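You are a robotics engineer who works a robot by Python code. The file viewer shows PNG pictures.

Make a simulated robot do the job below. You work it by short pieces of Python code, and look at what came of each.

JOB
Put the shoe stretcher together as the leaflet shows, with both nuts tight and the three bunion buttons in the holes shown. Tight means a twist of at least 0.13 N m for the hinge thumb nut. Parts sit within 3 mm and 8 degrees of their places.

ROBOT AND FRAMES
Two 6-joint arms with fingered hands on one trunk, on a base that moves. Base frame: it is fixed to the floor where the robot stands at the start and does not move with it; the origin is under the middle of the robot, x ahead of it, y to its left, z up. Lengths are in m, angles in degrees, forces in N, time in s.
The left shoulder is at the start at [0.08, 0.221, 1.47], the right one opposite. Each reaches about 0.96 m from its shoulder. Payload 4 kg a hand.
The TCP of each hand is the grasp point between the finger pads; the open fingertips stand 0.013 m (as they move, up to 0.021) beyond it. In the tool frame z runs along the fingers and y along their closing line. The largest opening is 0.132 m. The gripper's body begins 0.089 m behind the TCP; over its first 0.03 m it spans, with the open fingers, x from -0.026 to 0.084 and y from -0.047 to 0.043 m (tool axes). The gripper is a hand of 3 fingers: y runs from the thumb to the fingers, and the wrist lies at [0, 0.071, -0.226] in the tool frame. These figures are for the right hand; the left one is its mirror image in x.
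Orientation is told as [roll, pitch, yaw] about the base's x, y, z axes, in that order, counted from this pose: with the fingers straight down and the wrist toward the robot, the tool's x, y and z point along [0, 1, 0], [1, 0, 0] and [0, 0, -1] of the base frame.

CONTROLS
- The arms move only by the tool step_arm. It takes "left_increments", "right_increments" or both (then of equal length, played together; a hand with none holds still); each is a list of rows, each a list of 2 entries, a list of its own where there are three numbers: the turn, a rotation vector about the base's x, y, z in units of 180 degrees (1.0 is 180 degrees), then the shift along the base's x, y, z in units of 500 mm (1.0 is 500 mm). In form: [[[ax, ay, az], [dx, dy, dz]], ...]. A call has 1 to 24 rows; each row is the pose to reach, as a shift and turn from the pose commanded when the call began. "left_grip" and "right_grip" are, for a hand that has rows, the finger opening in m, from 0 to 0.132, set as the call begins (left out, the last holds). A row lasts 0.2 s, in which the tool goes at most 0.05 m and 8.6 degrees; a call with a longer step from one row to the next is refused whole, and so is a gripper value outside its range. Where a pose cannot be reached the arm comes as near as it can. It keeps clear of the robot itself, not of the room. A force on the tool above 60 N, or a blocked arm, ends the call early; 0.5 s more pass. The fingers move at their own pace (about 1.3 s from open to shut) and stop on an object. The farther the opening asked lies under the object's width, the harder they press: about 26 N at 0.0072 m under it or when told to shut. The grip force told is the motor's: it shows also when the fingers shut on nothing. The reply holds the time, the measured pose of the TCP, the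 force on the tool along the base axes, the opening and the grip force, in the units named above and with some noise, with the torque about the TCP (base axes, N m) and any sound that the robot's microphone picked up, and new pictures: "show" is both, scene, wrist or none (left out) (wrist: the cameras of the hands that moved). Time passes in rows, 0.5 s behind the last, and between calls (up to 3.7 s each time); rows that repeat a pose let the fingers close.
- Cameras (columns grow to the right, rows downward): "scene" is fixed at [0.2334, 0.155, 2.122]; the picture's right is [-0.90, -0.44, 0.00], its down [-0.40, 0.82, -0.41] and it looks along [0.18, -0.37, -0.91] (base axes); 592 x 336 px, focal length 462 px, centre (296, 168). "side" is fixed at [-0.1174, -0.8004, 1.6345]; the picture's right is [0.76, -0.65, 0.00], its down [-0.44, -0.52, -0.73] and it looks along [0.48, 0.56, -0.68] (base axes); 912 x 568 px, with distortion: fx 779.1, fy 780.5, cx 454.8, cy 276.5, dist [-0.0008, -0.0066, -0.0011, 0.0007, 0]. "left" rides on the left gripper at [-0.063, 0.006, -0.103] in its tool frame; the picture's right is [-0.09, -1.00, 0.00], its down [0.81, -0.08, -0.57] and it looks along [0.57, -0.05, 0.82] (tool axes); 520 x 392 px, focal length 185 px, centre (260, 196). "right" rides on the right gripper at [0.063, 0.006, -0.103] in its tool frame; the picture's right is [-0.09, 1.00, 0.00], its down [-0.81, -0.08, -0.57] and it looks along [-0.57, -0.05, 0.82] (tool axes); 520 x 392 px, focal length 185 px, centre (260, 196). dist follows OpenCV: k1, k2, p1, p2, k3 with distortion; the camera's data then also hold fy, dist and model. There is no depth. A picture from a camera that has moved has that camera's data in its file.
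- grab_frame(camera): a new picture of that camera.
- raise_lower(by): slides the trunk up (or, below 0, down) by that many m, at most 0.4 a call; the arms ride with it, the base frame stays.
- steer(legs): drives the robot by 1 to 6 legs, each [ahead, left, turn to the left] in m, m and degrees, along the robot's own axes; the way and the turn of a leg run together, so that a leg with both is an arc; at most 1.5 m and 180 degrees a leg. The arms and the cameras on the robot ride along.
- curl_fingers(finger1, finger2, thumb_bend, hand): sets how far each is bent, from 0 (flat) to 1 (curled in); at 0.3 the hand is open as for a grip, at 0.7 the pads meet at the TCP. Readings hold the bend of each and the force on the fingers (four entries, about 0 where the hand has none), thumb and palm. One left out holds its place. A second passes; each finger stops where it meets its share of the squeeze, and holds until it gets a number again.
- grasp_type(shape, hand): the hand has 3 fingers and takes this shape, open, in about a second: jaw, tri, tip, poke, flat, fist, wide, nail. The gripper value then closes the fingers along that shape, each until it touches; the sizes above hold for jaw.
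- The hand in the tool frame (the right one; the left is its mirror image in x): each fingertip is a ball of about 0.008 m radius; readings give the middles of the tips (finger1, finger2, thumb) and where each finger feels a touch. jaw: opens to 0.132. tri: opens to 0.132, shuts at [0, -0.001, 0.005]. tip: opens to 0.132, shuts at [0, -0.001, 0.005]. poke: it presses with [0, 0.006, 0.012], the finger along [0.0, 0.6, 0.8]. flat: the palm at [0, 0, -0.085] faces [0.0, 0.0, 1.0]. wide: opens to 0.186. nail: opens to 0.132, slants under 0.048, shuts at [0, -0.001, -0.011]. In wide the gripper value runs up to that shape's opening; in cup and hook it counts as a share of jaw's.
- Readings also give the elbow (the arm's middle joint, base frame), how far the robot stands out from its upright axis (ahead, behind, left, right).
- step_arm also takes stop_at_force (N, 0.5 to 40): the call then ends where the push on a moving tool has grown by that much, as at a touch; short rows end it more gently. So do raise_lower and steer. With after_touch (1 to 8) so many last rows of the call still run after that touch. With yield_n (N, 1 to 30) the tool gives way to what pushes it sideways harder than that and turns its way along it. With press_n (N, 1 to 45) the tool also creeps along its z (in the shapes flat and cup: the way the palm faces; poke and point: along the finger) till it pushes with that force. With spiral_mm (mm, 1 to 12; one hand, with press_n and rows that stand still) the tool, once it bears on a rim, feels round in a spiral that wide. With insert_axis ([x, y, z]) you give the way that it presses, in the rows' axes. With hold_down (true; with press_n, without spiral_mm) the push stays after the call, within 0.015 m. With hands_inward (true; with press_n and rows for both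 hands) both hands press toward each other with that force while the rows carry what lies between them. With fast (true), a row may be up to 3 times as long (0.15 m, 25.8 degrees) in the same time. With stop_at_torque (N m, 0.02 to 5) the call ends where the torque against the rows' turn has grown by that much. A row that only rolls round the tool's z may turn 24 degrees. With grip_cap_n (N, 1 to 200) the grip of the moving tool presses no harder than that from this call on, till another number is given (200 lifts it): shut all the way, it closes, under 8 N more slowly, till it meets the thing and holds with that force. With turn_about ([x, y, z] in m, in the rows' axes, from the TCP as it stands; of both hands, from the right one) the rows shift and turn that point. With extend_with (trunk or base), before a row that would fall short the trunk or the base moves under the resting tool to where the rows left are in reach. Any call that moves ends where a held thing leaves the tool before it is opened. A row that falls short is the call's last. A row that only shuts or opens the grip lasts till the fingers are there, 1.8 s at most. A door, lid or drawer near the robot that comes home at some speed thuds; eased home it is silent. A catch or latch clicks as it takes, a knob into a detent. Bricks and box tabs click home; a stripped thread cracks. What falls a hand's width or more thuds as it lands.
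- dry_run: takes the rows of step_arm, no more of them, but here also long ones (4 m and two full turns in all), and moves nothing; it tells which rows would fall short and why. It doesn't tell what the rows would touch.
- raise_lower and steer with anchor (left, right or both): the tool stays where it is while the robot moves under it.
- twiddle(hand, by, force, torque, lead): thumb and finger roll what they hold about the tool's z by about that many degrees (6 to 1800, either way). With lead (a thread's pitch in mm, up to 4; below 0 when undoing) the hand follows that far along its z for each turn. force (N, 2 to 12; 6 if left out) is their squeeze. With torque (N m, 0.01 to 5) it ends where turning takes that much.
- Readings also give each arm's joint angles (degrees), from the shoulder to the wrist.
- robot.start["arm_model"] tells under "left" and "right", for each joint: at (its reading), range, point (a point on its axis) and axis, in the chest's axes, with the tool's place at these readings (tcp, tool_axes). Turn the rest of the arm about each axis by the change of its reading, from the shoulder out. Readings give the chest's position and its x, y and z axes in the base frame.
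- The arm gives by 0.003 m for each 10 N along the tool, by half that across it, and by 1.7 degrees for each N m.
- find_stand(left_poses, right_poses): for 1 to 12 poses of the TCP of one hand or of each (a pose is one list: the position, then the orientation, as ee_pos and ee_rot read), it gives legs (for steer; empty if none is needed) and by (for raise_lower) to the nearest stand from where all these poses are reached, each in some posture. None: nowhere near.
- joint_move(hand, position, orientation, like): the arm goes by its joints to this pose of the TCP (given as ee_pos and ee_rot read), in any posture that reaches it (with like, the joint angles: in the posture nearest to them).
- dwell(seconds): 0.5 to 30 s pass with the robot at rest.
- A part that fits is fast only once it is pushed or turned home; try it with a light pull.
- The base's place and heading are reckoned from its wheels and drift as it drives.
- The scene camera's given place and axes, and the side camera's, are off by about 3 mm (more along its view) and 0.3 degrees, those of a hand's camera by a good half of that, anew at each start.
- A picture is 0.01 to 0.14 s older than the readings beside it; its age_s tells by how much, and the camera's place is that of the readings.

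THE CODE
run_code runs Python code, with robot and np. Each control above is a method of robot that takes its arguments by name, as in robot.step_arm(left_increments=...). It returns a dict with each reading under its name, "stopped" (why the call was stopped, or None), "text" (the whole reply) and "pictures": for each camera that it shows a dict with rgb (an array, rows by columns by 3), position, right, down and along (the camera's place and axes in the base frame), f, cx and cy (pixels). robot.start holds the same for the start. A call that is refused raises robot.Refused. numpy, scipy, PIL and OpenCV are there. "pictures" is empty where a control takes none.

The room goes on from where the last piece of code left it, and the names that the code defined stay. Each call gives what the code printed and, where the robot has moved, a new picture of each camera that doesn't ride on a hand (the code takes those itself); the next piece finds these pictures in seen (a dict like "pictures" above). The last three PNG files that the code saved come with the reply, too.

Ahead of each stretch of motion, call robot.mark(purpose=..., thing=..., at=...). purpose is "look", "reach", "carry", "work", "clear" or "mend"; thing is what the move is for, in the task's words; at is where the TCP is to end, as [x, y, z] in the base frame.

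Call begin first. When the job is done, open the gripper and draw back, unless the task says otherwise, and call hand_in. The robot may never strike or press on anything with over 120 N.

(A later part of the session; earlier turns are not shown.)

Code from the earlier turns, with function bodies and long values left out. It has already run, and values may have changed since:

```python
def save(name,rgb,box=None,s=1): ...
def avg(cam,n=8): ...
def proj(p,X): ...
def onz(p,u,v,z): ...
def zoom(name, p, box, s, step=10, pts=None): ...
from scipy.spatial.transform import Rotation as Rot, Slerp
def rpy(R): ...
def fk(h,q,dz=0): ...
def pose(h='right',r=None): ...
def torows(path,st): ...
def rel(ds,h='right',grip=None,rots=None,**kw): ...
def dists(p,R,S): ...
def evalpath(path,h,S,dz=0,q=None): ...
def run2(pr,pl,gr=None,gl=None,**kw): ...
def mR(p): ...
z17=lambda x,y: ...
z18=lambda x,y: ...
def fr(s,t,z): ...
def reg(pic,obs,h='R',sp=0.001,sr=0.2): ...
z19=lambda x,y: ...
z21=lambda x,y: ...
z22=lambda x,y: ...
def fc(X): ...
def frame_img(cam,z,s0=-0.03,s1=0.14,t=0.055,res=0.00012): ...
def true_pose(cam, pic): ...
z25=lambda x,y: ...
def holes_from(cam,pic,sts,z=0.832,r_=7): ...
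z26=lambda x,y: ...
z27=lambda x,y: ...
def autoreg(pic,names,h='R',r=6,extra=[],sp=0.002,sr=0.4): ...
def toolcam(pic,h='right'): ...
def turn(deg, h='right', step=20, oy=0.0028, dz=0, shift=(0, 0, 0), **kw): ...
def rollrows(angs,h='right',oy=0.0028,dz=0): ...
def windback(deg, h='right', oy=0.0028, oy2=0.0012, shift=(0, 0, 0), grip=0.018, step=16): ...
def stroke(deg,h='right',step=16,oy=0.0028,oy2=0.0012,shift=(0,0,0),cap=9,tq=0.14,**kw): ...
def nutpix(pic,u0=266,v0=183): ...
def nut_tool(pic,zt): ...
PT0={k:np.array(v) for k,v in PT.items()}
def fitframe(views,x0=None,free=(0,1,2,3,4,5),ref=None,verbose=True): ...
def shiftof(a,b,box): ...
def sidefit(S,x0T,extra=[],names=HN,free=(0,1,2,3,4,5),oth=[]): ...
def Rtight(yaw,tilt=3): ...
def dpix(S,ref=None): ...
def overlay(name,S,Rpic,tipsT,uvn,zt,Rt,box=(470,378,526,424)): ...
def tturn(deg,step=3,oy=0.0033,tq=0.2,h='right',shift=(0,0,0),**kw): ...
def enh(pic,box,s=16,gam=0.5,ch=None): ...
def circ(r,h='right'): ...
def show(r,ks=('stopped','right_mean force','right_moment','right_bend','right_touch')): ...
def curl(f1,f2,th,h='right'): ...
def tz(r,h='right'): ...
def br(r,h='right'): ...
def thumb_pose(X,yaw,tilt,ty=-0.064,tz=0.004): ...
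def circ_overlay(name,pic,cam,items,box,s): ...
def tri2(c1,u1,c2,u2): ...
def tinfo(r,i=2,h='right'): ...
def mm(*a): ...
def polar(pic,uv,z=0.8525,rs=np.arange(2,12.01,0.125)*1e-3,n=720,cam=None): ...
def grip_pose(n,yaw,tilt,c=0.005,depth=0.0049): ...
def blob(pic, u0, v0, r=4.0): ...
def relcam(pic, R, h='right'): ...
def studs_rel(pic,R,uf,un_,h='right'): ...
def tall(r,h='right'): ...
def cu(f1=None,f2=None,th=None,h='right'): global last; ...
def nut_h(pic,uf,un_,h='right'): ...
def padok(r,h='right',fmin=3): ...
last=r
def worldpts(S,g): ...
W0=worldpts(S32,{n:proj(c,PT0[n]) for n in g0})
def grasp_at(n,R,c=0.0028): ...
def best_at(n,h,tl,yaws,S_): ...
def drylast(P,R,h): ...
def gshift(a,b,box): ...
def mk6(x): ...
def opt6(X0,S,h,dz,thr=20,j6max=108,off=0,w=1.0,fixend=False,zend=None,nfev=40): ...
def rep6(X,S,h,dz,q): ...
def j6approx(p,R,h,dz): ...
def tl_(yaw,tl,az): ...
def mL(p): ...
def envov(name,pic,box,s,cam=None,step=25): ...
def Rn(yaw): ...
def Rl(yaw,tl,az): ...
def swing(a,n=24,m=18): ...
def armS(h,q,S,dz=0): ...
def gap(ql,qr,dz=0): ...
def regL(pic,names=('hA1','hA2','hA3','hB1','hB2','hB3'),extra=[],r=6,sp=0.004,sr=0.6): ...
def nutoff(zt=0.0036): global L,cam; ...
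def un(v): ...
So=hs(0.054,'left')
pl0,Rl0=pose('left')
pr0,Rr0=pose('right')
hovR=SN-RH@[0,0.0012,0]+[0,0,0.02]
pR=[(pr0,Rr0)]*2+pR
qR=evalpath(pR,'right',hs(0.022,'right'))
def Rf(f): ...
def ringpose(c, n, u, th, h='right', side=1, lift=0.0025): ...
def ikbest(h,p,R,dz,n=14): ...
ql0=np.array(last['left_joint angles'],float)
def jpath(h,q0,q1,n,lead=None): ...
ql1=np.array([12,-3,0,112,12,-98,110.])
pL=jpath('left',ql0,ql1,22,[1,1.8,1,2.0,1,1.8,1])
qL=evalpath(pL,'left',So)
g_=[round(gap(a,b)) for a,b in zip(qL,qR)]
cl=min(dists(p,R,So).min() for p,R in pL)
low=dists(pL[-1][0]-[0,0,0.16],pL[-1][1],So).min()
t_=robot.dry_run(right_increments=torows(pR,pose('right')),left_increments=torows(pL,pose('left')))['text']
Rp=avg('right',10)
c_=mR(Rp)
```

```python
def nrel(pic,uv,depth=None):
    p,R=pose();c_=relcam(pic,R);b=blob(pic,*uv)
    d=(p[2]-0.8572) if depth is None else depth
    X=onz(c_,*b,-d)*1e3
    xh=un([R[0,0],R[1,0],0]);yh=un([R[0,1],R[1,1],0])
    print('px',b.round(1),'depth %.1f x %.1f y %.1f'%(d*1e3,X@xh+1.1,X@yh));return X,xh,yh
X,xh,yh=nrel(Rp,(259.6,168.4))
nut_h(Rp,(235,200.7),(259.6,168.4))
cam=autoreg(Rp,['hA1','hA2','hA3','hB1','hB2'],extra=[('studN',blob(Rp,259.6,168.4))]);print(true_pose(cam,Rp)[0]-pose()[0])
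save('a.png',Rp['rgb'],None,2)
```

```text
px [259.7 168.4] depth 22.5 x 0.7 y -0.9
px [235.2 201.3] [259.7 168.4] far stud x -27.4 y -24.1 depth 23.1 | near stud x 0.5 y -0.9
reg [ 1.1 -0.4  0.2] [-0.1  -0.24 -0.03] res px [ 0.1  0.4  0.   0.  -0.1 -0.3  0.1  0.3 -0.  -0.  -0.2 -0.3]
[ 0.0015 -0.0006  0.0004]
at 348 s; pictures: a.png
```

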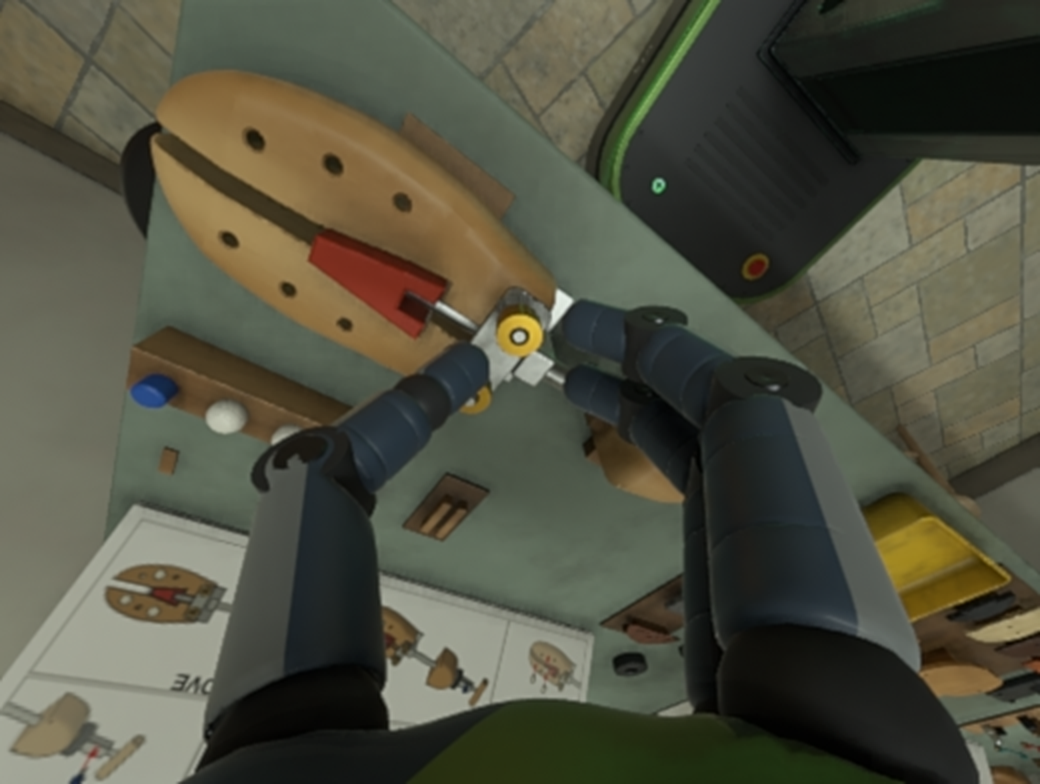

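```python
s=(0.4*xh-4.0*yh)*1e-3
robot.mark(purpose='reach',thing='second hinge thumb nut',at=(pose()[0]+s+[0,0,-0.0195]).round(4).tolist())
r=rel([s*0.7+[0,0,-0.007],s+[0,0,-0.015],s+[0,0,-0.0195]]);br(r)
Rp=avg('right',10);zoom('a.png',Rp,(210,120,330,240),7)
X,xh,yh=nrel(Rp,(267,181))
```

```text
t 349.1 stopped None
  ee_pos [0.2868, -0.3734, 0.8601];  ee_rot [-0.2, -2.8, 127.9];  force [-0.4, -1.2, 0.3];  moment [-0.04, 0.0, -0.02];  gripper_width 0.0222;  grasp_force 0.1;  finger forces [0.1, 0.1, 0.0, 0.1, 0.0, 0.0];  fingertips [[0.0122, 0.0197, 0.0057], [-0.0118, 0.0188, 0.0049], [0.0, -0.0203, 0.0043]];  joint angles [31.8, -23.8, 0.0, 96.4, -19.5, -38.6, -148.1]; chest [0.0033, 0.0006, 1.587]
  | right joints allow a turn about the tool's z of: [140.0, -10.0]
t 349.1 F [-0.4, -1.2, 0.3] mean None M [-0.04, 0.0, -0.02] ff [0.1, 0.1, 0.0] tips [[12.2, 19.7, 5.7], [-11.8, 18.8, 4.9], [0.0, -20.3, 4.3]] touch None b [0.63, 0.63, 0.63]
px [267.6 180.9] depth 2.9 x 1.0 y 3.4
at 349 s; pictures: scene, side, a.png
```

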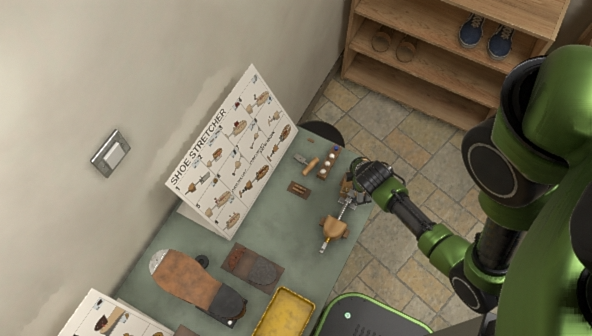

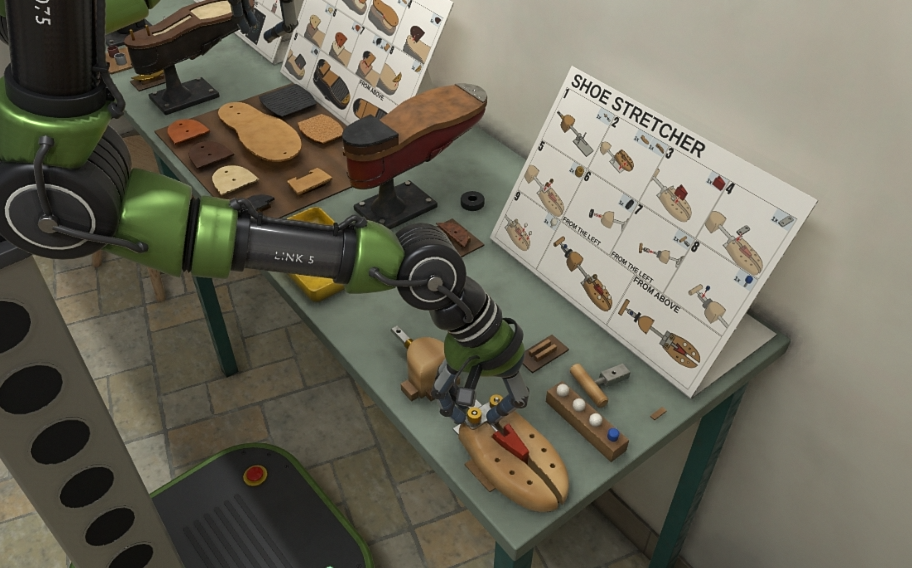

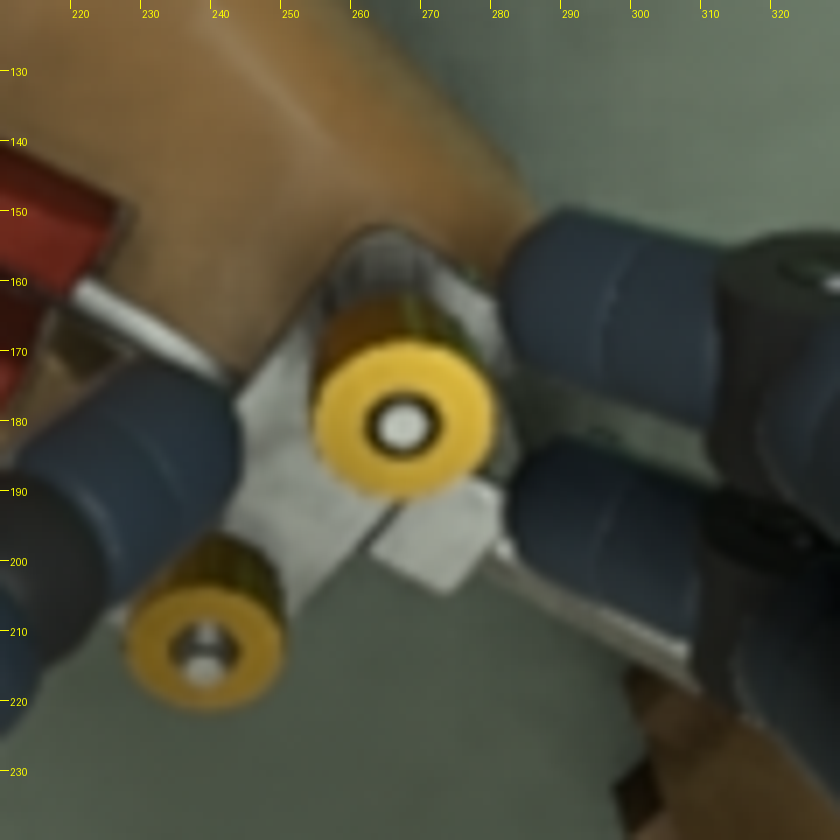

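```python
def stroke2(deg,shift=(0,0,0),oy=0.003,cap=8,tq=0.14,step=17,dzt=-0.001):
    p,R=pose();n=int(np.ceil((deg-14)/step))
    a=np.r_[0,0,0,np.linspace(7,deg-7,n+1),deg]
    return rel([np.array(shift)+[0,0,dzt*x/360] for x in a],grip=0.0,grip_cap_n=cap,rots=[[0,0,-x] for x in a],turn_about=(R@np.array([0,oy,0.004])).tolist(),stop_at_torque=tq)
def look(uv=(267,181)):
    global Rp,X,xh,yh
    Rp=avg('right',8);zoom('a.png',Rp,(210,110,330,240),7)
    X,xh,yh=nrel(Rp,uv)
def framechk():
    S=avg('side',6)
    w=worldpts(S,{'tang':(398.5,331),'hA1':(497.2,459.8),'hA2':(512,472.5),'hA3':(529.6,482.3),'hB1':(532,435.8),'hB2':(543.8,449.6),'hB3':(552.6,465.4)})
    print({k:((w[k]-W0[k])[:2]*1e3).round(1).tolist() for k in w});return S
S=framechk()
robot.mark(purpose='work',thing='second hinge thumb nut',at=[0.2845,-0.3705,0.859])
r=stroke2(285,shift=(0.3*xh+0.2*yh)*1e-3);br(r);tall(r);print(padok(r,fmin=1))
look();S=framechk()
```

```text
{'tang': [0.2, -0.2], 'hA1': [0.8, -0.9], 'hA2': [0.9, -0.9], 'hA3': [0.9, -1.0], 'hB1': [0.3, -0.4], 'hB2': [0.5, -0.8], 'hB3': [0.3, -0.6]}
t 354.3 stopped None
  ee_pos [0.2884, -0.3693, 0.8605];  ee_rot [-0.4, -2.9, -156.8];  force [-1.3, -1.3, 2.4];  moment [-0.05, 0.03, 0.0];  gripper_width 0.008;  grasp_force 7.9;  finger forces [5.2, 6.0, 0.1, 0.0, 6.0, 0.0];  fingertips [[0.0119, 0.0108, 0.0052], [-0.0116, 0.012, 0.005], [-0.0001, -0.0121, 0.0035]];  joint angles [48.5, -19.3, 0.0, 93.4, 38.8, -66.6, 94.9]; chest [0.0031, 0.0006, 1.587]
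  | right_touch: [[0.0067, 0.0091, 0.0071], [-0.0082, 0.0075, 0.0075], [-0.0009, -0.0051, 0.0059]]
  | right joints allow a turn about the tool's z of: [50.0, -100.0]
t 354.3 F [-1.3, -1.3, 2.4] mean None M [-0.05, 0.03, 0.0] ff [5.2, 6.0, 6.0] tips [[11.9, 10.8, 5.2], [-11.6, 12.0, 5.0], [-0.1, -12.1, 3.5]] touch [[0.0067, 0.0091, 0.0071], [-0.0082, 0.0075, 0.0075], [-0.0009, -0.0051, 0.0059]] b [0.68, 0.68, 0.68]
   0 ball depth 4.7 touch depth 6.7 dist 5.8
   1 ball depth 4.3 touch depth 7.1 dist 6.2
   2 ball depth 4.1 touch depth 6.1 dist 7.4
   circ (array([-0.0003,  0.0026]), 0.0147)
True
px [268.1 181.3] depth 3.3 x 0.4 y 3.7
{'tang': [1.7, 0.9], 'hA1': [-0.5, -0.8], 'hA2': [-0.7, -0.7], 'hA3': [-0.7, -0.6], 'hB1': [-0.6, -0.6], 'hB2': [-0.8, -0.9], 'hB3': [-1.2, -0.9]}
at 354 s; pictures: scene, side, a.png
```

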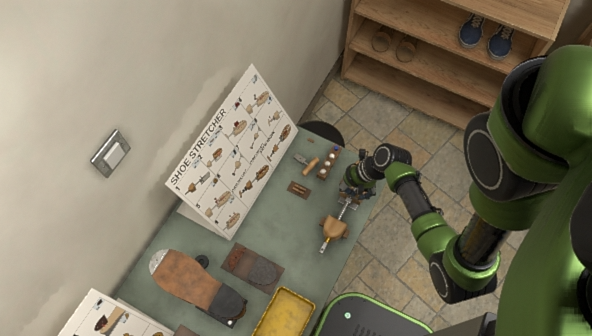

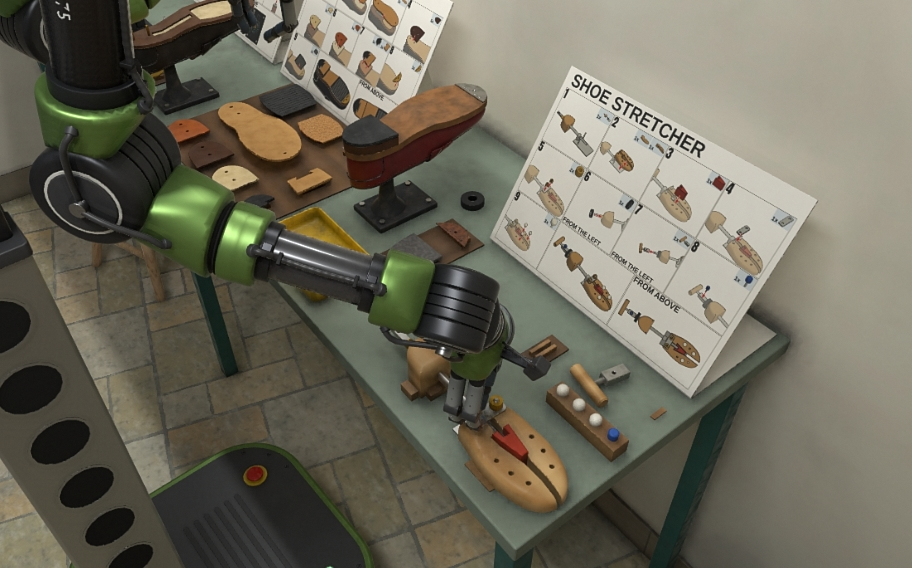

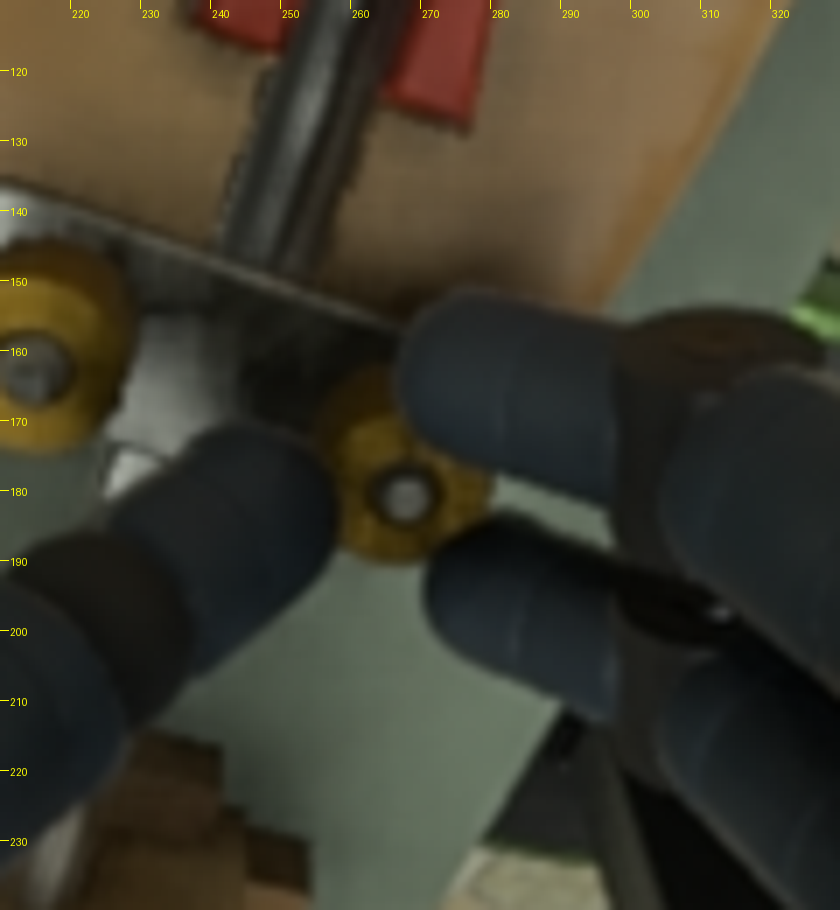

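```python
def windback2(deg,dz=-0.0004,shift=(0,0,0),oy=0.003,grip=0.021,step=19,lift=0.008):
    p,R=pose();n=int(np.ceil((deg-16)/step))
    a=np.r_[0,np.linspace(8,deg-8,n+1),deg]
    z=np.interp(a,[0,8,45,deg-60,deg-8,deg],[0,0.002,lift,lift,dz+0.001,dz])
    return rel([np.array(shift)*min(1,x/100)+[0,0,k] for x,k in zip(a,z)],grip=grip,rots=[[0,0,x] for x in a],turn_about=(R@np.array([0,oy,0.004])).tolist())
r=windback2(285);br(r);look();S=framechk()
```

```text
Traceback (most recent call last):
  File "code257", line 7, in <module>
    r=windback2(285);br(r);look();S=framechk()
  File "code257", line 6, in windback2
    return rel([np.array(shift)*min(1,x/100)+[0,0,k] for x,k in zip(a,z)],grip=grip,rots=[[0,0,x] for x in a],turn_about=(R@np.array([0,oy,0.004])).tolist())
  File "code9", line 66, in rel
    return rep(robot.step_arm(**a,**kw),h)
               ~~~~~~~~~~~~~~^^^^^^^^^^
Refused: row 3 steps farther than a row can; nothing moved
at 354 s; pictures: scene, side
```

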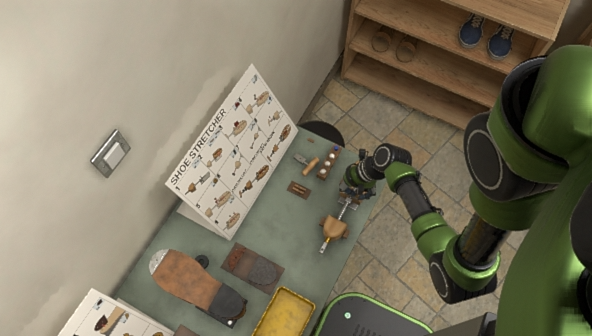

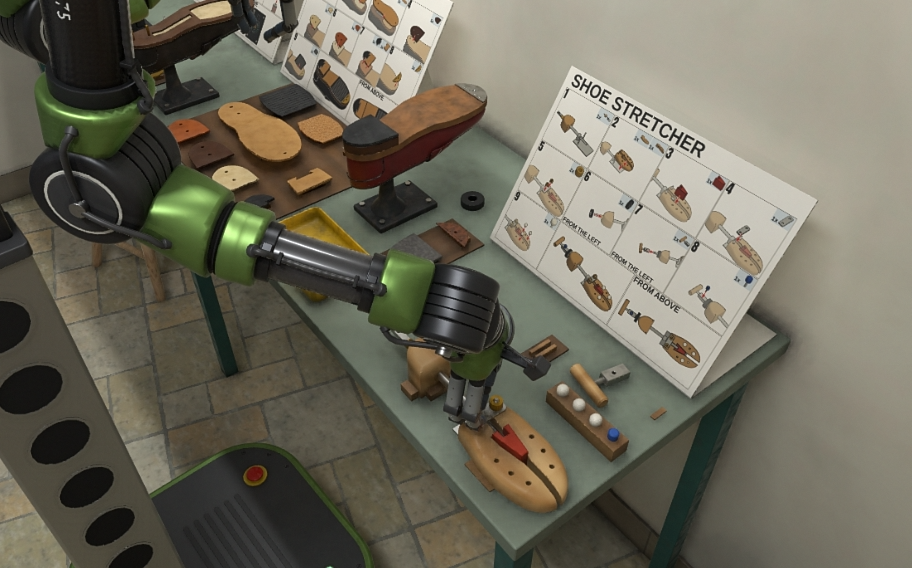

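```python
def windback2(deg,dz=-0.0004,shift=(0,0,0),oy=0.003,grip=0.021,step=19,lift=0.008):
    p,R=pose();n=int(np.ceil((deg-24)/step))
    a=np.r_[0,4,np.linspace(12,deg-12,n+1),deg-4,deg]
    z=np.r_[0,lift*0.5,np.full(n+1,lift),dz+lift*0.35,dz]
    k=np.r_[np.zeros(n+3),1,1]
    return rel([np.array(shift)*u+[0,0,w] for u,w in zip(k,z)],grip=grip,rots=[[0,0,x] for x in a],turn_about=(R@np.array([0,oy,0.004])).tolist())
r=windback2(285);br(r);look();S=framechk()
```

```text
t 359.3 stopped None
  ee_pos [0.2866, -0.3733, 0.8594];  ee_rot [0.0, -2.9, 128.2];  force [0.5, -0.6, 0.4];  moment [-0.01, -0.01, -0.01];  gripper_width 0.0206;  grasp_force 0.0;  finger forces [0.0, 0.0, 0.0, 0.0, 0.1, 0.0];  fingertips [[0.0125, 0.0191, 0.0054], [-0.012, 0.0183, 0.0045], [-0.0007, -0.019, 0.0044]];  joint angles [32.0, -23.7, 0.0, 96.2, -19.0, -38.6, -148.9]; chest [0.0032, 0.0006, 1.587]
  | right joints allow a turn about the tool's z of: [140.0, -10.0]
t 359.3 F [0.5, -0.6, 0.4] mean None M [-0.01, -0.01, -0.01] ff [0.0, 0.0, 0.1] tips [[12.5, 19.1, 5.4], [-12.0, 18.3, 4.5], [-0.7, -19.0, 4.4]] touch None b [0.64, 0.64, 0.64]
px [268.  181.3] depth 2.2 x 1.1 y 3.6
{'tang': [0.6, -0.2], 'hA1': [-0.4, -0.8], 'hA2': [-0.7, -0.7], 'hA3': [-0.7, -0.6], 'hB1': [-0.6, -0.7], 'hB2': [-0.7, -0.9], 'hB3': [-1.2, -0.9]}
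at 359 s; pictures: scene, side, a.png
```

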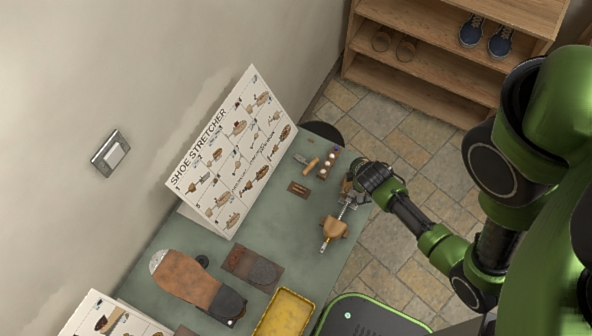

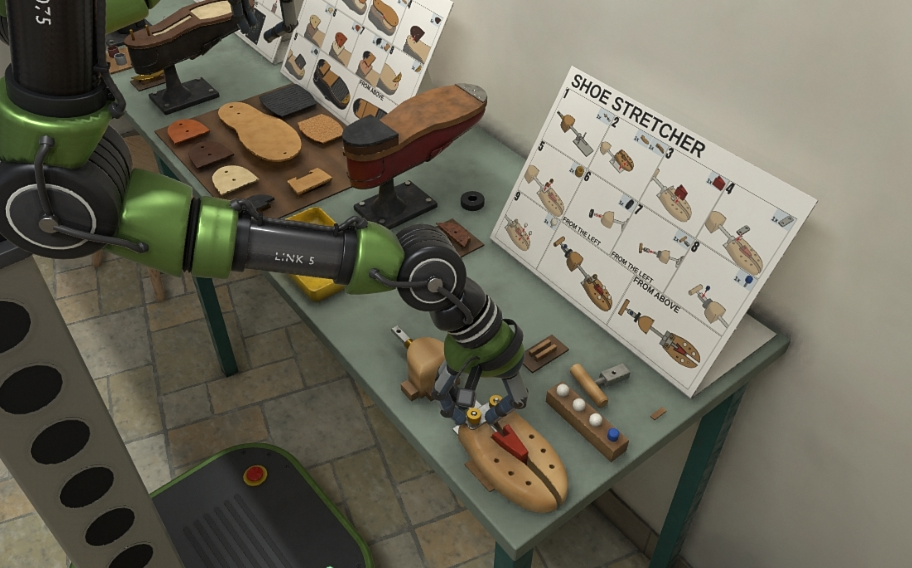

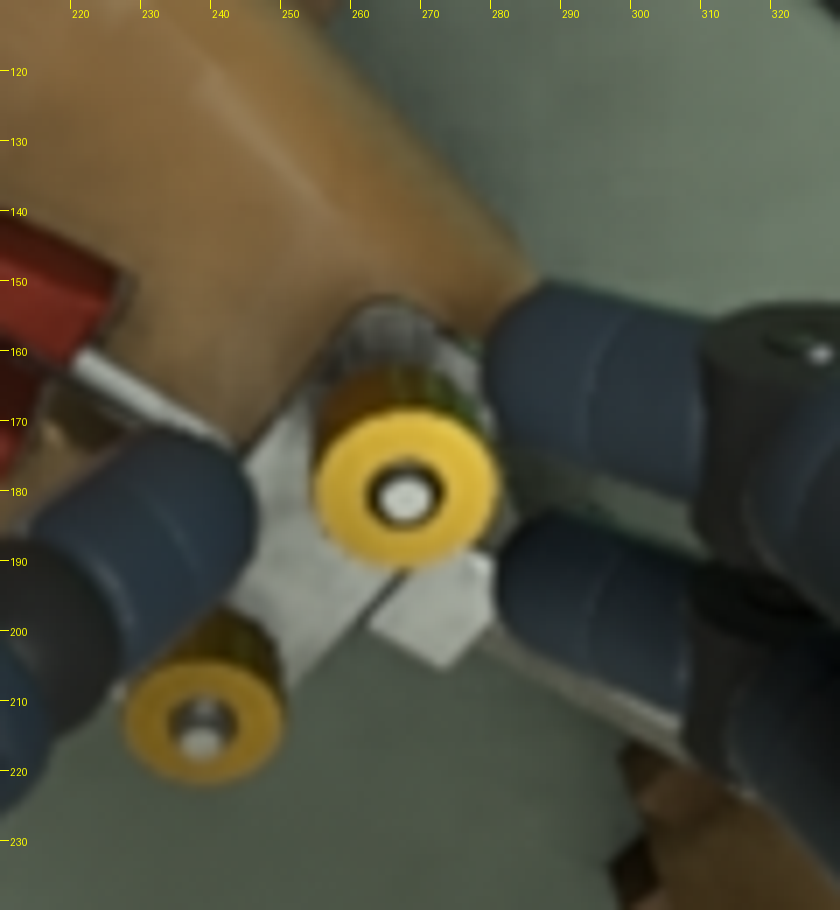

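```python
def corr_shift(tx=0.7,ty=3.3): return (np.clip(X@xh+1.1-tx,-1.5,1.5)*xh+np.clip(X@yh-ty,-1.5,1.5)*yh)*1e-3
r=stroke2(285,shift=corr_shift());br(r);tall(r);ok=padok(r,fmin=1) and r['stopped'] is None;print(ok)
if ok:
    r=windback2(285,dz=0);br(r)
look();S=framechk()
```

```text
t 364.5 stopped None
  ee_pos [0.2884, -0.3684, 0.8603];  ee_rot [-0.2, -2.5, -157.5];  force [2.0, 3.1, -0.2];  moment [0.02, -0.01, 0.02];  gripper_width 0.0082;  grasp_force 8.1;  finger forces [4.5, 3.8, 0.1, 0.0, 8.0, 0.1];  fingertips [[0.0117, 0.0125, 0.0054], [-0.0124, 0.0122, 0.0037], [0.0001, -0.0109, 0.0046]];  joint angles [49.0, -19.4, 0.0, 93.2, 39.4, -66.2, 94.7]; chest [0.0019, 0.0, 1.586]
  | right_touch: [[0.0086, 0.0082, 0.0064], [-0.0067, 0.0089, 0.0068], [0.0008, -0.0047, 0.0064]]
  | right joints allow a turn about the tool's z of: [50.0, -110.0]
t 364.5 F [2.0, 3.1, -0.2] mean None M [0.02, -0.01, 0.02] ff [4.5, 3.8, 8.0] tips [[11.7, 12.5, 5.4], [-12.4, 12.2, 3.7], [0.1, -10.9, 4.6]] touch [[0.0086, 0.0082, 0.0064], [-0.0067, 0.0089, 0.0068], [0.0008, -0.0047, 0.0064]] b [0.67, 0.68, 0.68]
   0 ball depth 4.9 touch depth 6.1 dist 5.4
   1 ball depth 3.1 touch depth 6.4 dist 7.3
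   2 ball depth 5.1 touch depth 6.6 dist 6.5
   circ (array([-0.0002,  0.0038]), 0.0147)
True
t 369.6 stopped None
  ee_pos [0.2864, -0.3718, 0.8603];  ee_rot [0.0, -2.9, 127.9];  force [0.3, -0.1, 0.6];  moment [0.0, 0.0, 0.0];  gripper_width 0.021;  grasp_force 0.1;  finger forces [0.0, 0.0, 0.0, 0.0, 0.0, 0.0];  fingertips [[0.012, 0.0176, 0.0047], [-0.0124, 0.0177, 0.0049], [-0.0003, -0.0191, 0.0038]];  joint angles [31.9, -23.7, 0.0, 96.2, -19.5, -38.7, -148.1]; chest [0.0014, -0.0003, 1.5862]
  | right joints allow a turn about the tool's z of: [140.0, -10.0]
t 369.6 F [0.3, -0.1, 0.6] mean None M [0.0, 0.0, 0.0] ff [0.0, 0.0, 0.0] tips [[12.0, 17.6, 4.7], [-12.4, 17.7, 4.9], [-0.3, -19.1, 3.8]] touch None b [0.64, 0.64, 0.64]
px [267.6 182.1] depth 3.1 x 0.0 y 3.3
{'tang': [0.4, -0.2], 'hA1': [-0.1, -0.8], 'hA2': [-0.1, -0.8], 'hA3': [-0.1, -0.8], 'hB1': [-0.2, -0.7], 'hB2': [-0.1, -0.9], 'hB3': [-0.7, -0.8]}
at 370 s; pictures: scene, side, a.png
```

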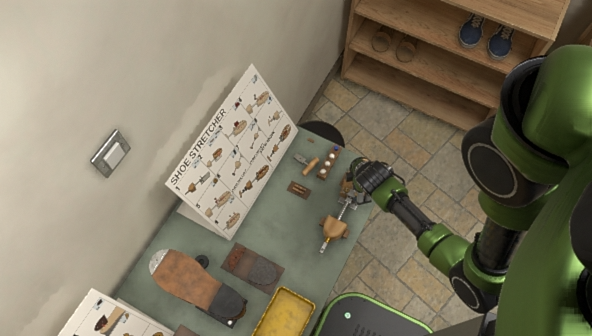

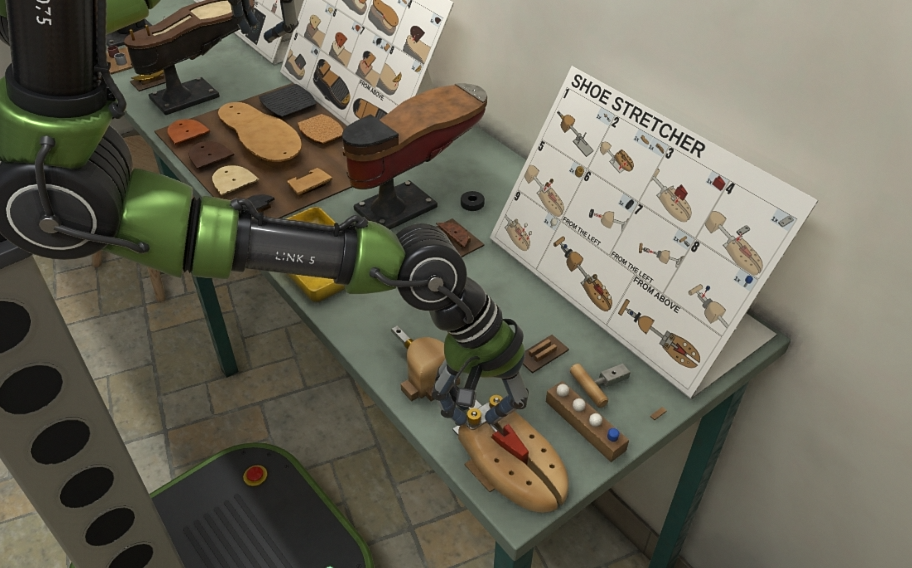

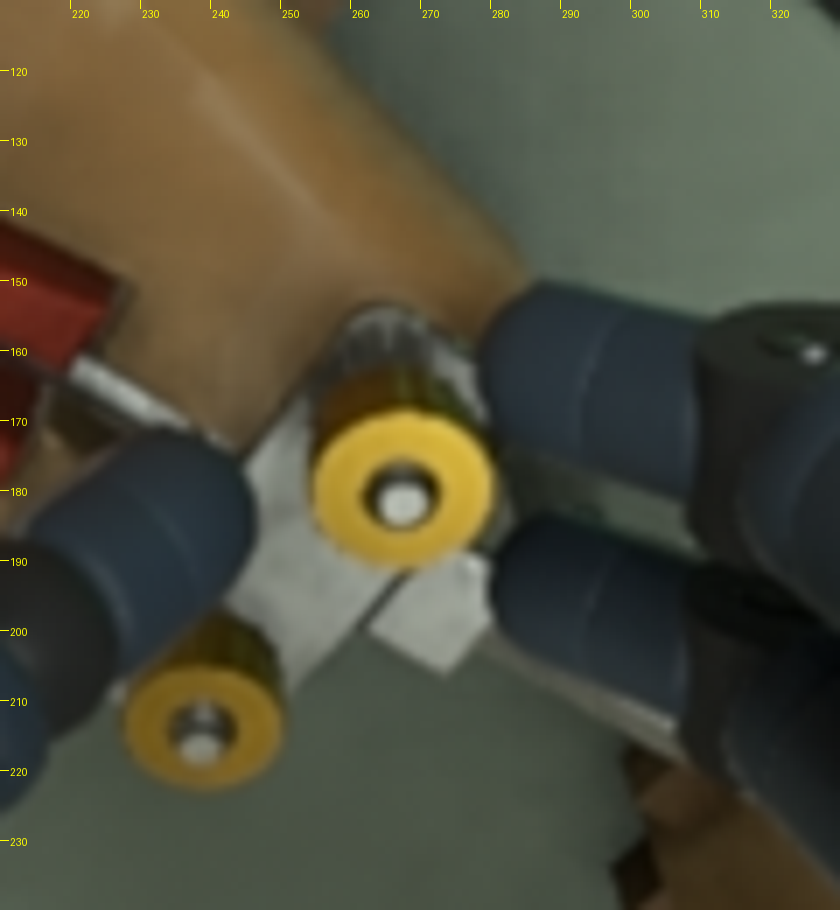

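```python
F_,N_,xh,yh=nut_h(Rp,(238.5,217),(267.6,182.1))
X=N_;print(-N_[2])
```

```text
px [238.6 217. ] [267.6 182.1] far stud x -27.4 y -20.3 depth 3.0 | near stud x 0.1 y 3.3
3.0026363407347905
at 370 s; pictures: none, as the robot has not moved
```

```python
r=stroke2(285,shift=corr_shift(0.5,3.3)+[0,0,-0.0015]);br(r);tall(r);ok=padok(r,fmin=1) and r['stopped'] is None;print(ok)
if ok:
    r=windback2(285,dz=-0.0005);br(r)
look();S=framechk()
if ok: F_,N_,xh,yh=nut_h(Rp,(238.5,217.5),(267.6,182.5))
```

```text
t 374.3 stopped None
  ee_pos [0.286, -0.3679, 0.8566];  ee_rot [-0.3, -2.8, -156.9];  force [1.4, -1.1, -0.1];  moment [0.01, -0.01, -0.01];  gripper_width 0.007;  grasp_force 7.6;  finger forces [3.9, 2.1, 0.0, 0.0, 4.9, 0.0];  fingertips [[0.0123, 0.009, 0.0052], [-0.0126, 0.0099, 0.0052], [-0.0003, -0.0102, 0.0032]];  joint angles [48.7, -19.3, 0.0, 92.6, 39.1, -66.1, 94.1]; chest [0.0019, -0.0008, 1.5862]
  | right_touch: [[0.0074, 0.0082, 0.0125], [-0.0081, 0.007, 0.004], [-0.0008, -0.0055, 0.0035]]
  | right joints allow a turn about the tool's z of: [50.0, -110.0]
t 374.3 F [1.4, -1.1, -0.1] mean None M [0.01, -0.01, -0.01] ff [3.9, 2.1, 4.9] tips [[12.3, 9.0, 5.2], [-12.6, 9.9, 5.2], [-0.3, -10.2, 3.2]] touch [[0.0074, 0.0082, 0.0125], [-0.0081, 0.007, 0.004], [-0.0008, -0.0055, 0.0035]] b [0.69, 0.69, 0.68]
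   0 ball depth 4.8 touch depth 12.1 dist 8.8
   1 ball depth 4.6 touch depth 3.6 dist 5.5
   2 ball depth 3.7 touch depth 3.8 dist 4.7
   circ (array([-0.0004,  0.0036]), 0.0138)
False
px [267.9 184.9] depth -0.6 x 0.1 y 3.2
{'tang': [-0.7, -1.0], 'hA1': [-0.6, -0.8], 'hA2': [-0.8, -0.6], 'hA3': [-0.7, -0.6], 'hB1': [-0.8, -0.6], 'hB2': [-0.9, -0.7], 'hB3': [-1.3, -0.8]}
at 374 s; pictures: scene, side, a.png
```

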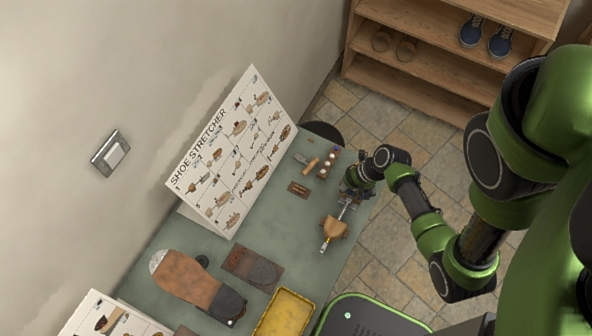

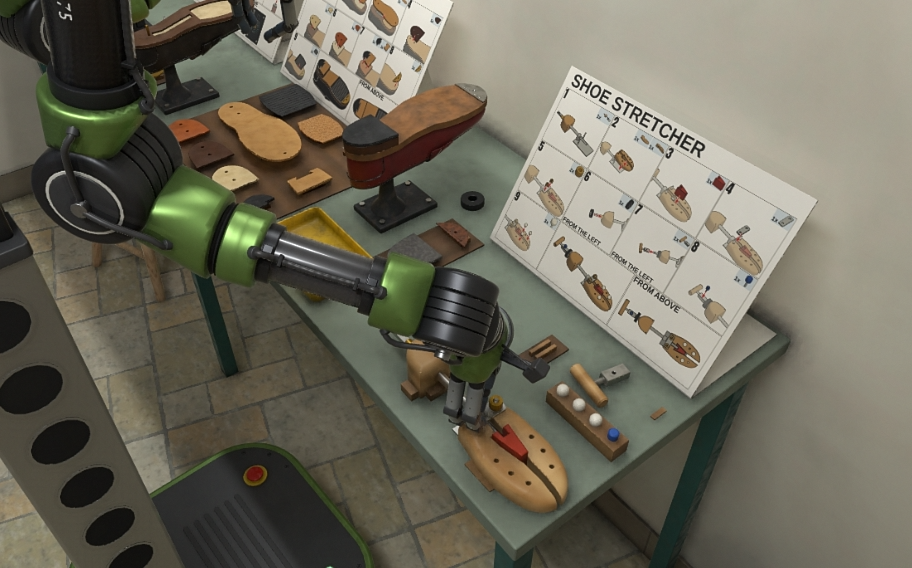

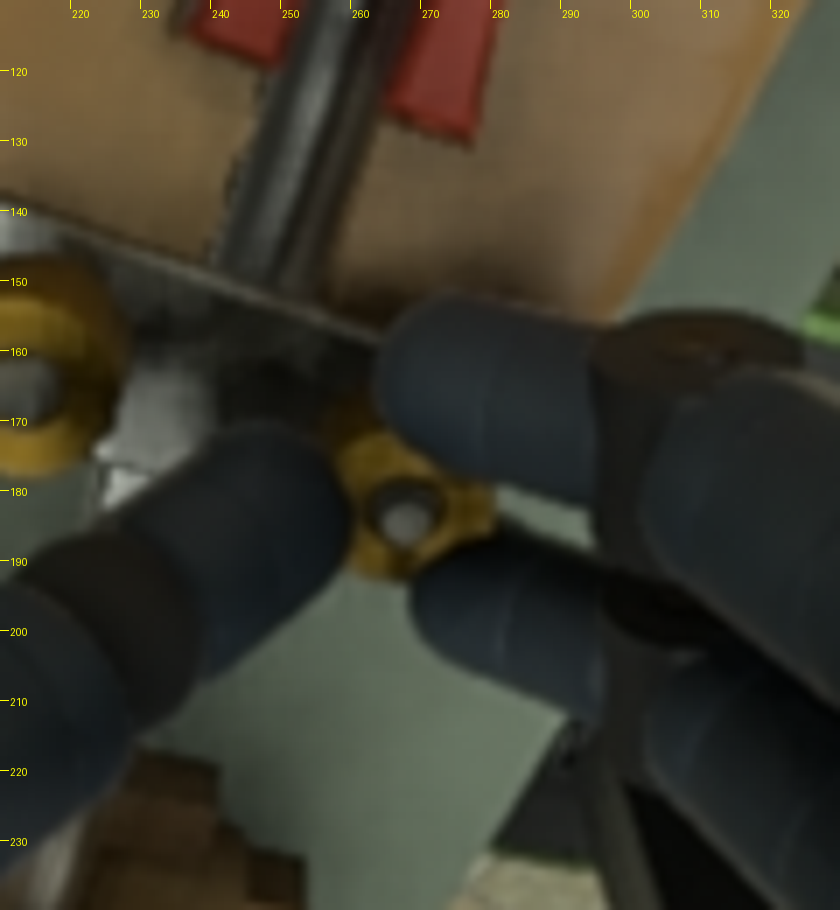

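```python
r=windback2(285,dz=0.0012,lift=0.009);br(r)
look((267.6,183.5));S=framechk()
F_,N_,xh,yh=nut_h(Rp,(238,218.5),(267.6,183.5))
```

```text
t 379.5 stopped None
  ee_pos [0.2853, -0.3713, 0.8572];  ee_rot [0.2, -2.9, 128.2];  force [0.4, -0.5, 0.4];  moment [-0.05, -0.03, 0.0];  gripper_width 0.0201;  grasp_force 0.0;  finger forces [0.0, 0.1, 0.0, 0.0, 0.1, 0.0];  fingertips [[0.012, 0.0196, 0.0063], [-0.0123, 0.0186, 0.0049], [0.0001, -0.0193, 0.0038]];  joint angles [31.9, -23.6, 0.0, 95.7, -19.6, -38.3, -148.2]; chest [0.0012, -0.0002, 1.5862]
  | right joints allow a turn about the tool's z of: [140.0, -10.0]
t 379.5 F [0.4, -0.5, 0.4] mean None M [-0.05, -0.03, 0.0] ff [0.0, 0.1, 0.1] tips [[12.0, 19.6, 6.3], [-12.3, 18.6, 4.9], [0.1, -19.3, 3.8]] touch None b [0.63, 0.64, 0.64]
px [267.7 183.1] depth 0.0 x 1.1 y 3.2
{'tang': [-0.4, -0.2], 'hA1': [-0.6, -0.7], 'hA2': [-0.8, -0.6], 'hA3': [-0.7, -0.6], 'hB1': [-0.8, -0.7], 'hB2': [-0.8, -0.7], 'hB3': [-1.4, -0.7]}
px [238.3 218.2] [267.7 183.1] far stud x -27.3 y -20.4 depth 1.6 | near stud x 0.1 y 3.3
at 379 s; pictures: scene, side, a.png
```

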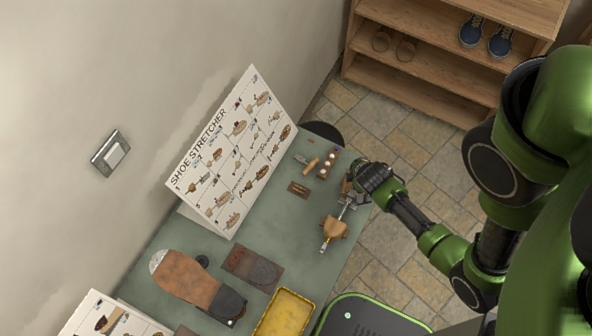

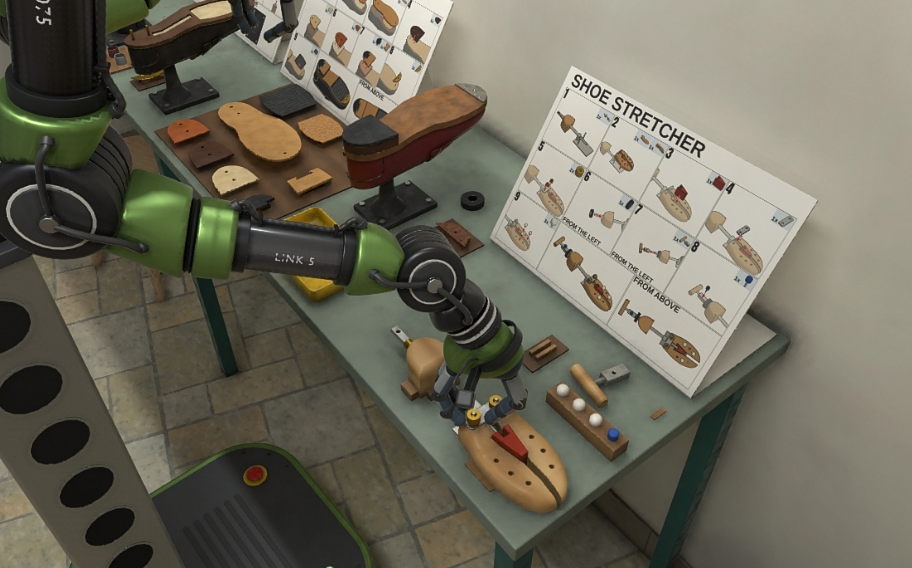

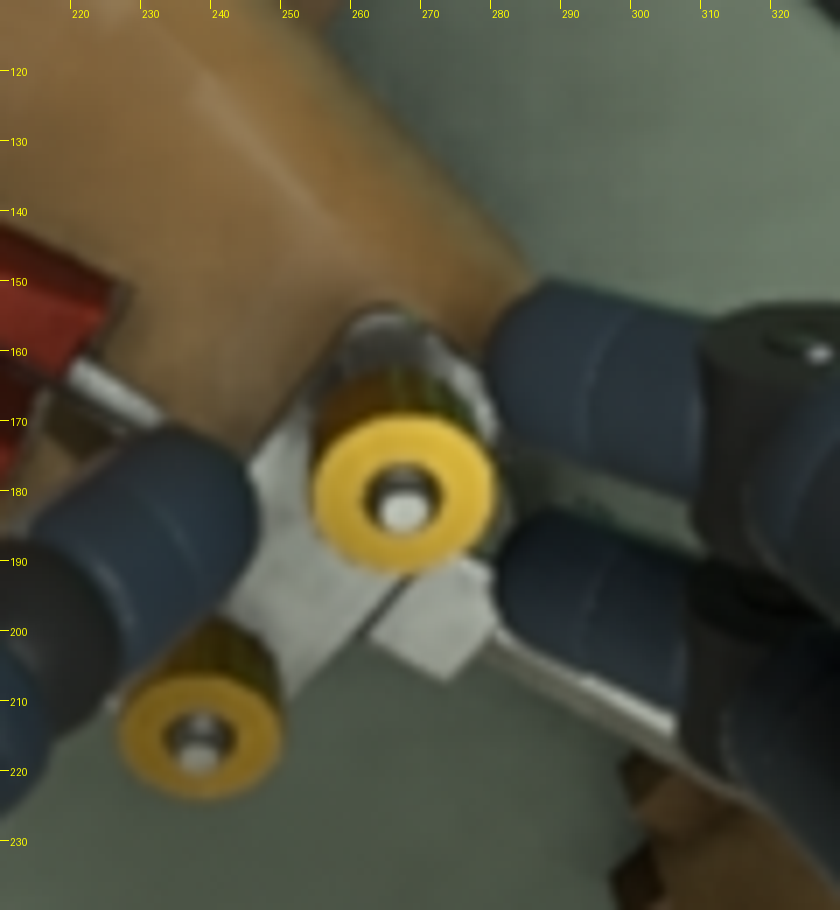

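```python
X=N_
r=stroke2(285,shift=corr_shift(0.4,3.3)+[0,0,-0.0003]);br(r);tall(r);print(padok(r,fmin=1))
look((268,184));S=framechk()
```

```text
t 384.8 stopped None
  ee_pos [0.2873, -0.3693, 0.8574];  ee_rot [-0.1, -2.8, -157.0];  force [1.0, -1.0, 1.5];  moment [-0.08, 0.03, 0.06];  gripper_width 0.0036;  grasp_force 7.5;  finger forces [7.3, 5.0, 0.0, 0.1, 6.7, 0.1];  fingertips [[0.0114, 0.0087, 0.0053], [-0.0117, 0.0099, 0.0064], [0.0004, -0.01, 0.0028]];  joint angles [48.6, -19.3, 0.0, 92.7, 39.0, -65.8, 94.3]; chest [0.0014, -0.0006, 1.5862]
  | right_touch: [[0.0072, 0.0066, 0.0119], [-0.0073, 0.0086, 0.0125], [0.0002, -0.0047, 0.004]]
  | right joints allow a turn about the tool's z of: [50.0, -110.0]
t 384.8 F [1.0, -1.0, 1.5] mean None M [-0.08, 0.03, 0.06] ff [7.3, 5.0, 6.7] tips [[11.4, 8.7, 5.3], [-11.7, 9.9, 6.4], [0.4, -10.0, 2.8]] touch [[0.0072, 0.0066, 0.0119], [-0.0073, 0.0086, 0.0125], [0.0002, -0.0047, 0.004]] b [0.7, 0.69, 0.69]
   0 ball depth 4.9 touch depth 11.6 dist 8.1
   1 ball depth 5.9 touch depth 12.1 dist 7.6
   2 ball depth 3.3 touch depth 4.2 dist 5.4
   circ (array([-0.0005,  0.0031]), 0.0131)
True
px [268.1 185. ] depth 0.2 x -0.5 y 3.4
{'tang': [0.4, -1.3], 'hA1': [-0.6, -0.7], 'hA2': [-0.7, -0.6], 'hA3': [-0.6, -0.5], 'hB1': [-0.6, -0.5], 'hB2': [-0.7, -0.5], 'hB3': [-1.0, -0.7]}
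at 385 s; pictures: scene, side, a.png
```

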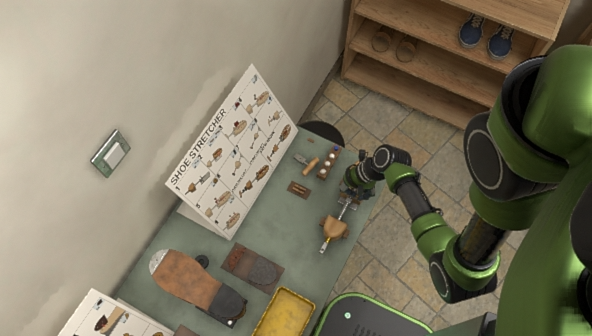

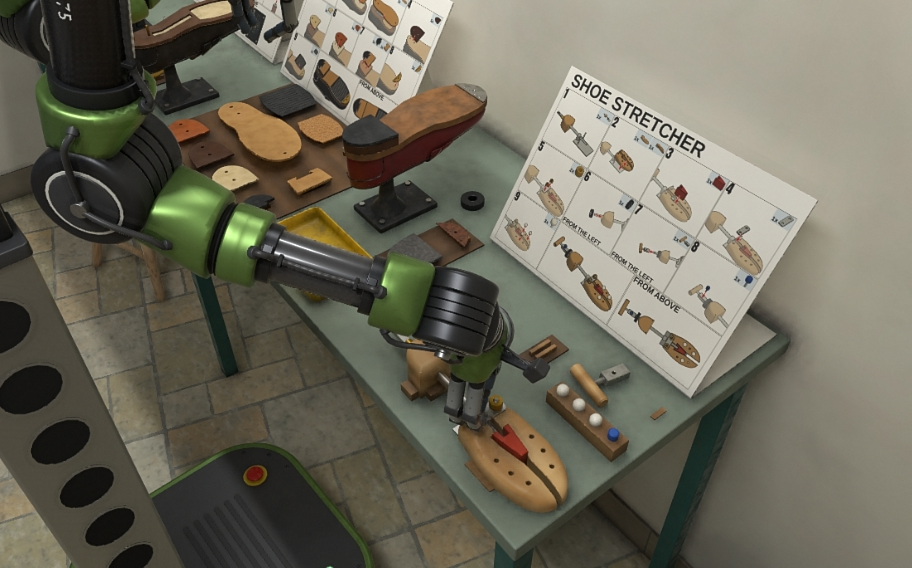

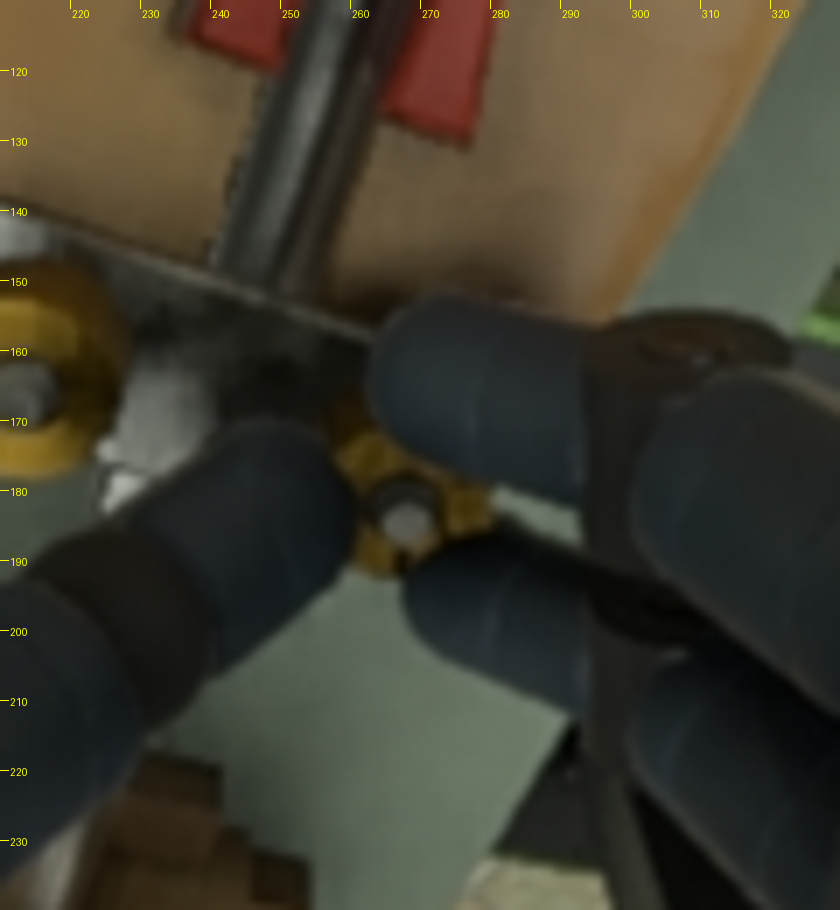

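```python
f=robot.grab_frame(camera='right');print(list(f.keys()))
if 'right_moment' in f:
    M=np.array([robot.grab_frame(camera='right')['right_moment'] for i in range(20)]);print(M.mean(0),M.std(0))
```

```text
['stopped', 'text', 'taken', 'pictures']
at 385 s; pictures: none, as the robot has not moved
```

```python
r=windback2(200,dz=0.0004,lift=0.009);br(r)
look((268,184));S=framechk()
zoom('b.png',Rp,(235,125,300,250),8,5)
```

```text
t 389.1 stopped None
  ee_pos [0.2819, -0.3717, 0.8572];  ee_rot [0.2, -2.7, 43.1];  force [-1.7, 0.6, 0.6];  moment [-0.03, -0.03, -0.02];  gripper_width 0.0207;  grasp_force 0.0;  finger forces [0.0, 1.1, 0.0, 0.0, 0.1, 0.0];  fingertips [[0.0122, 0.0186, 0.0057], [-0.0121, 0.0181, 0.0047], [-0.0003, -0.0184, 0.0038]];  joint angles [24.3, -13.6, 0.0, 88.3, -33.9, -90.9, -63.0]; chest [0.0014, -0.0002, 1.5862]
  | right_touch: [-, [-0.0179, 0.024, 0.0062], -]
  | right joints allow a turn about the tool's z of: [250.0, -90.0]
t 389.1 F [-1.7, 0.6, 0.6] mean None M [-0.03, -0.03, -0.02] ff [0.0, 1.1, 0.1] tips [[12.2, 18.6, 5.7], [-12.1, 18.1, 4.7], [-0.3, -18.4, 3.8]] touch [None, [-0.0179, 0.024, 0.0062], None] b [0.64, 0.64, 0.64]
px [267.  183.5] depth 0.0 x 0.9 y 2.7
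{'tang': [-0.5, 0.1], 'hA1': [-0.8, -0.4], 'hA2': [-1.0, -0.4], 'hA3': [-0.9, -0.5], 'hB1': [-0.8, -0.4], 'hB2': [-0.9, -0.3], 'hB3': [-1.1, -0.4]}
at 389 s; pictures: scene, side, a.png, b.png
```

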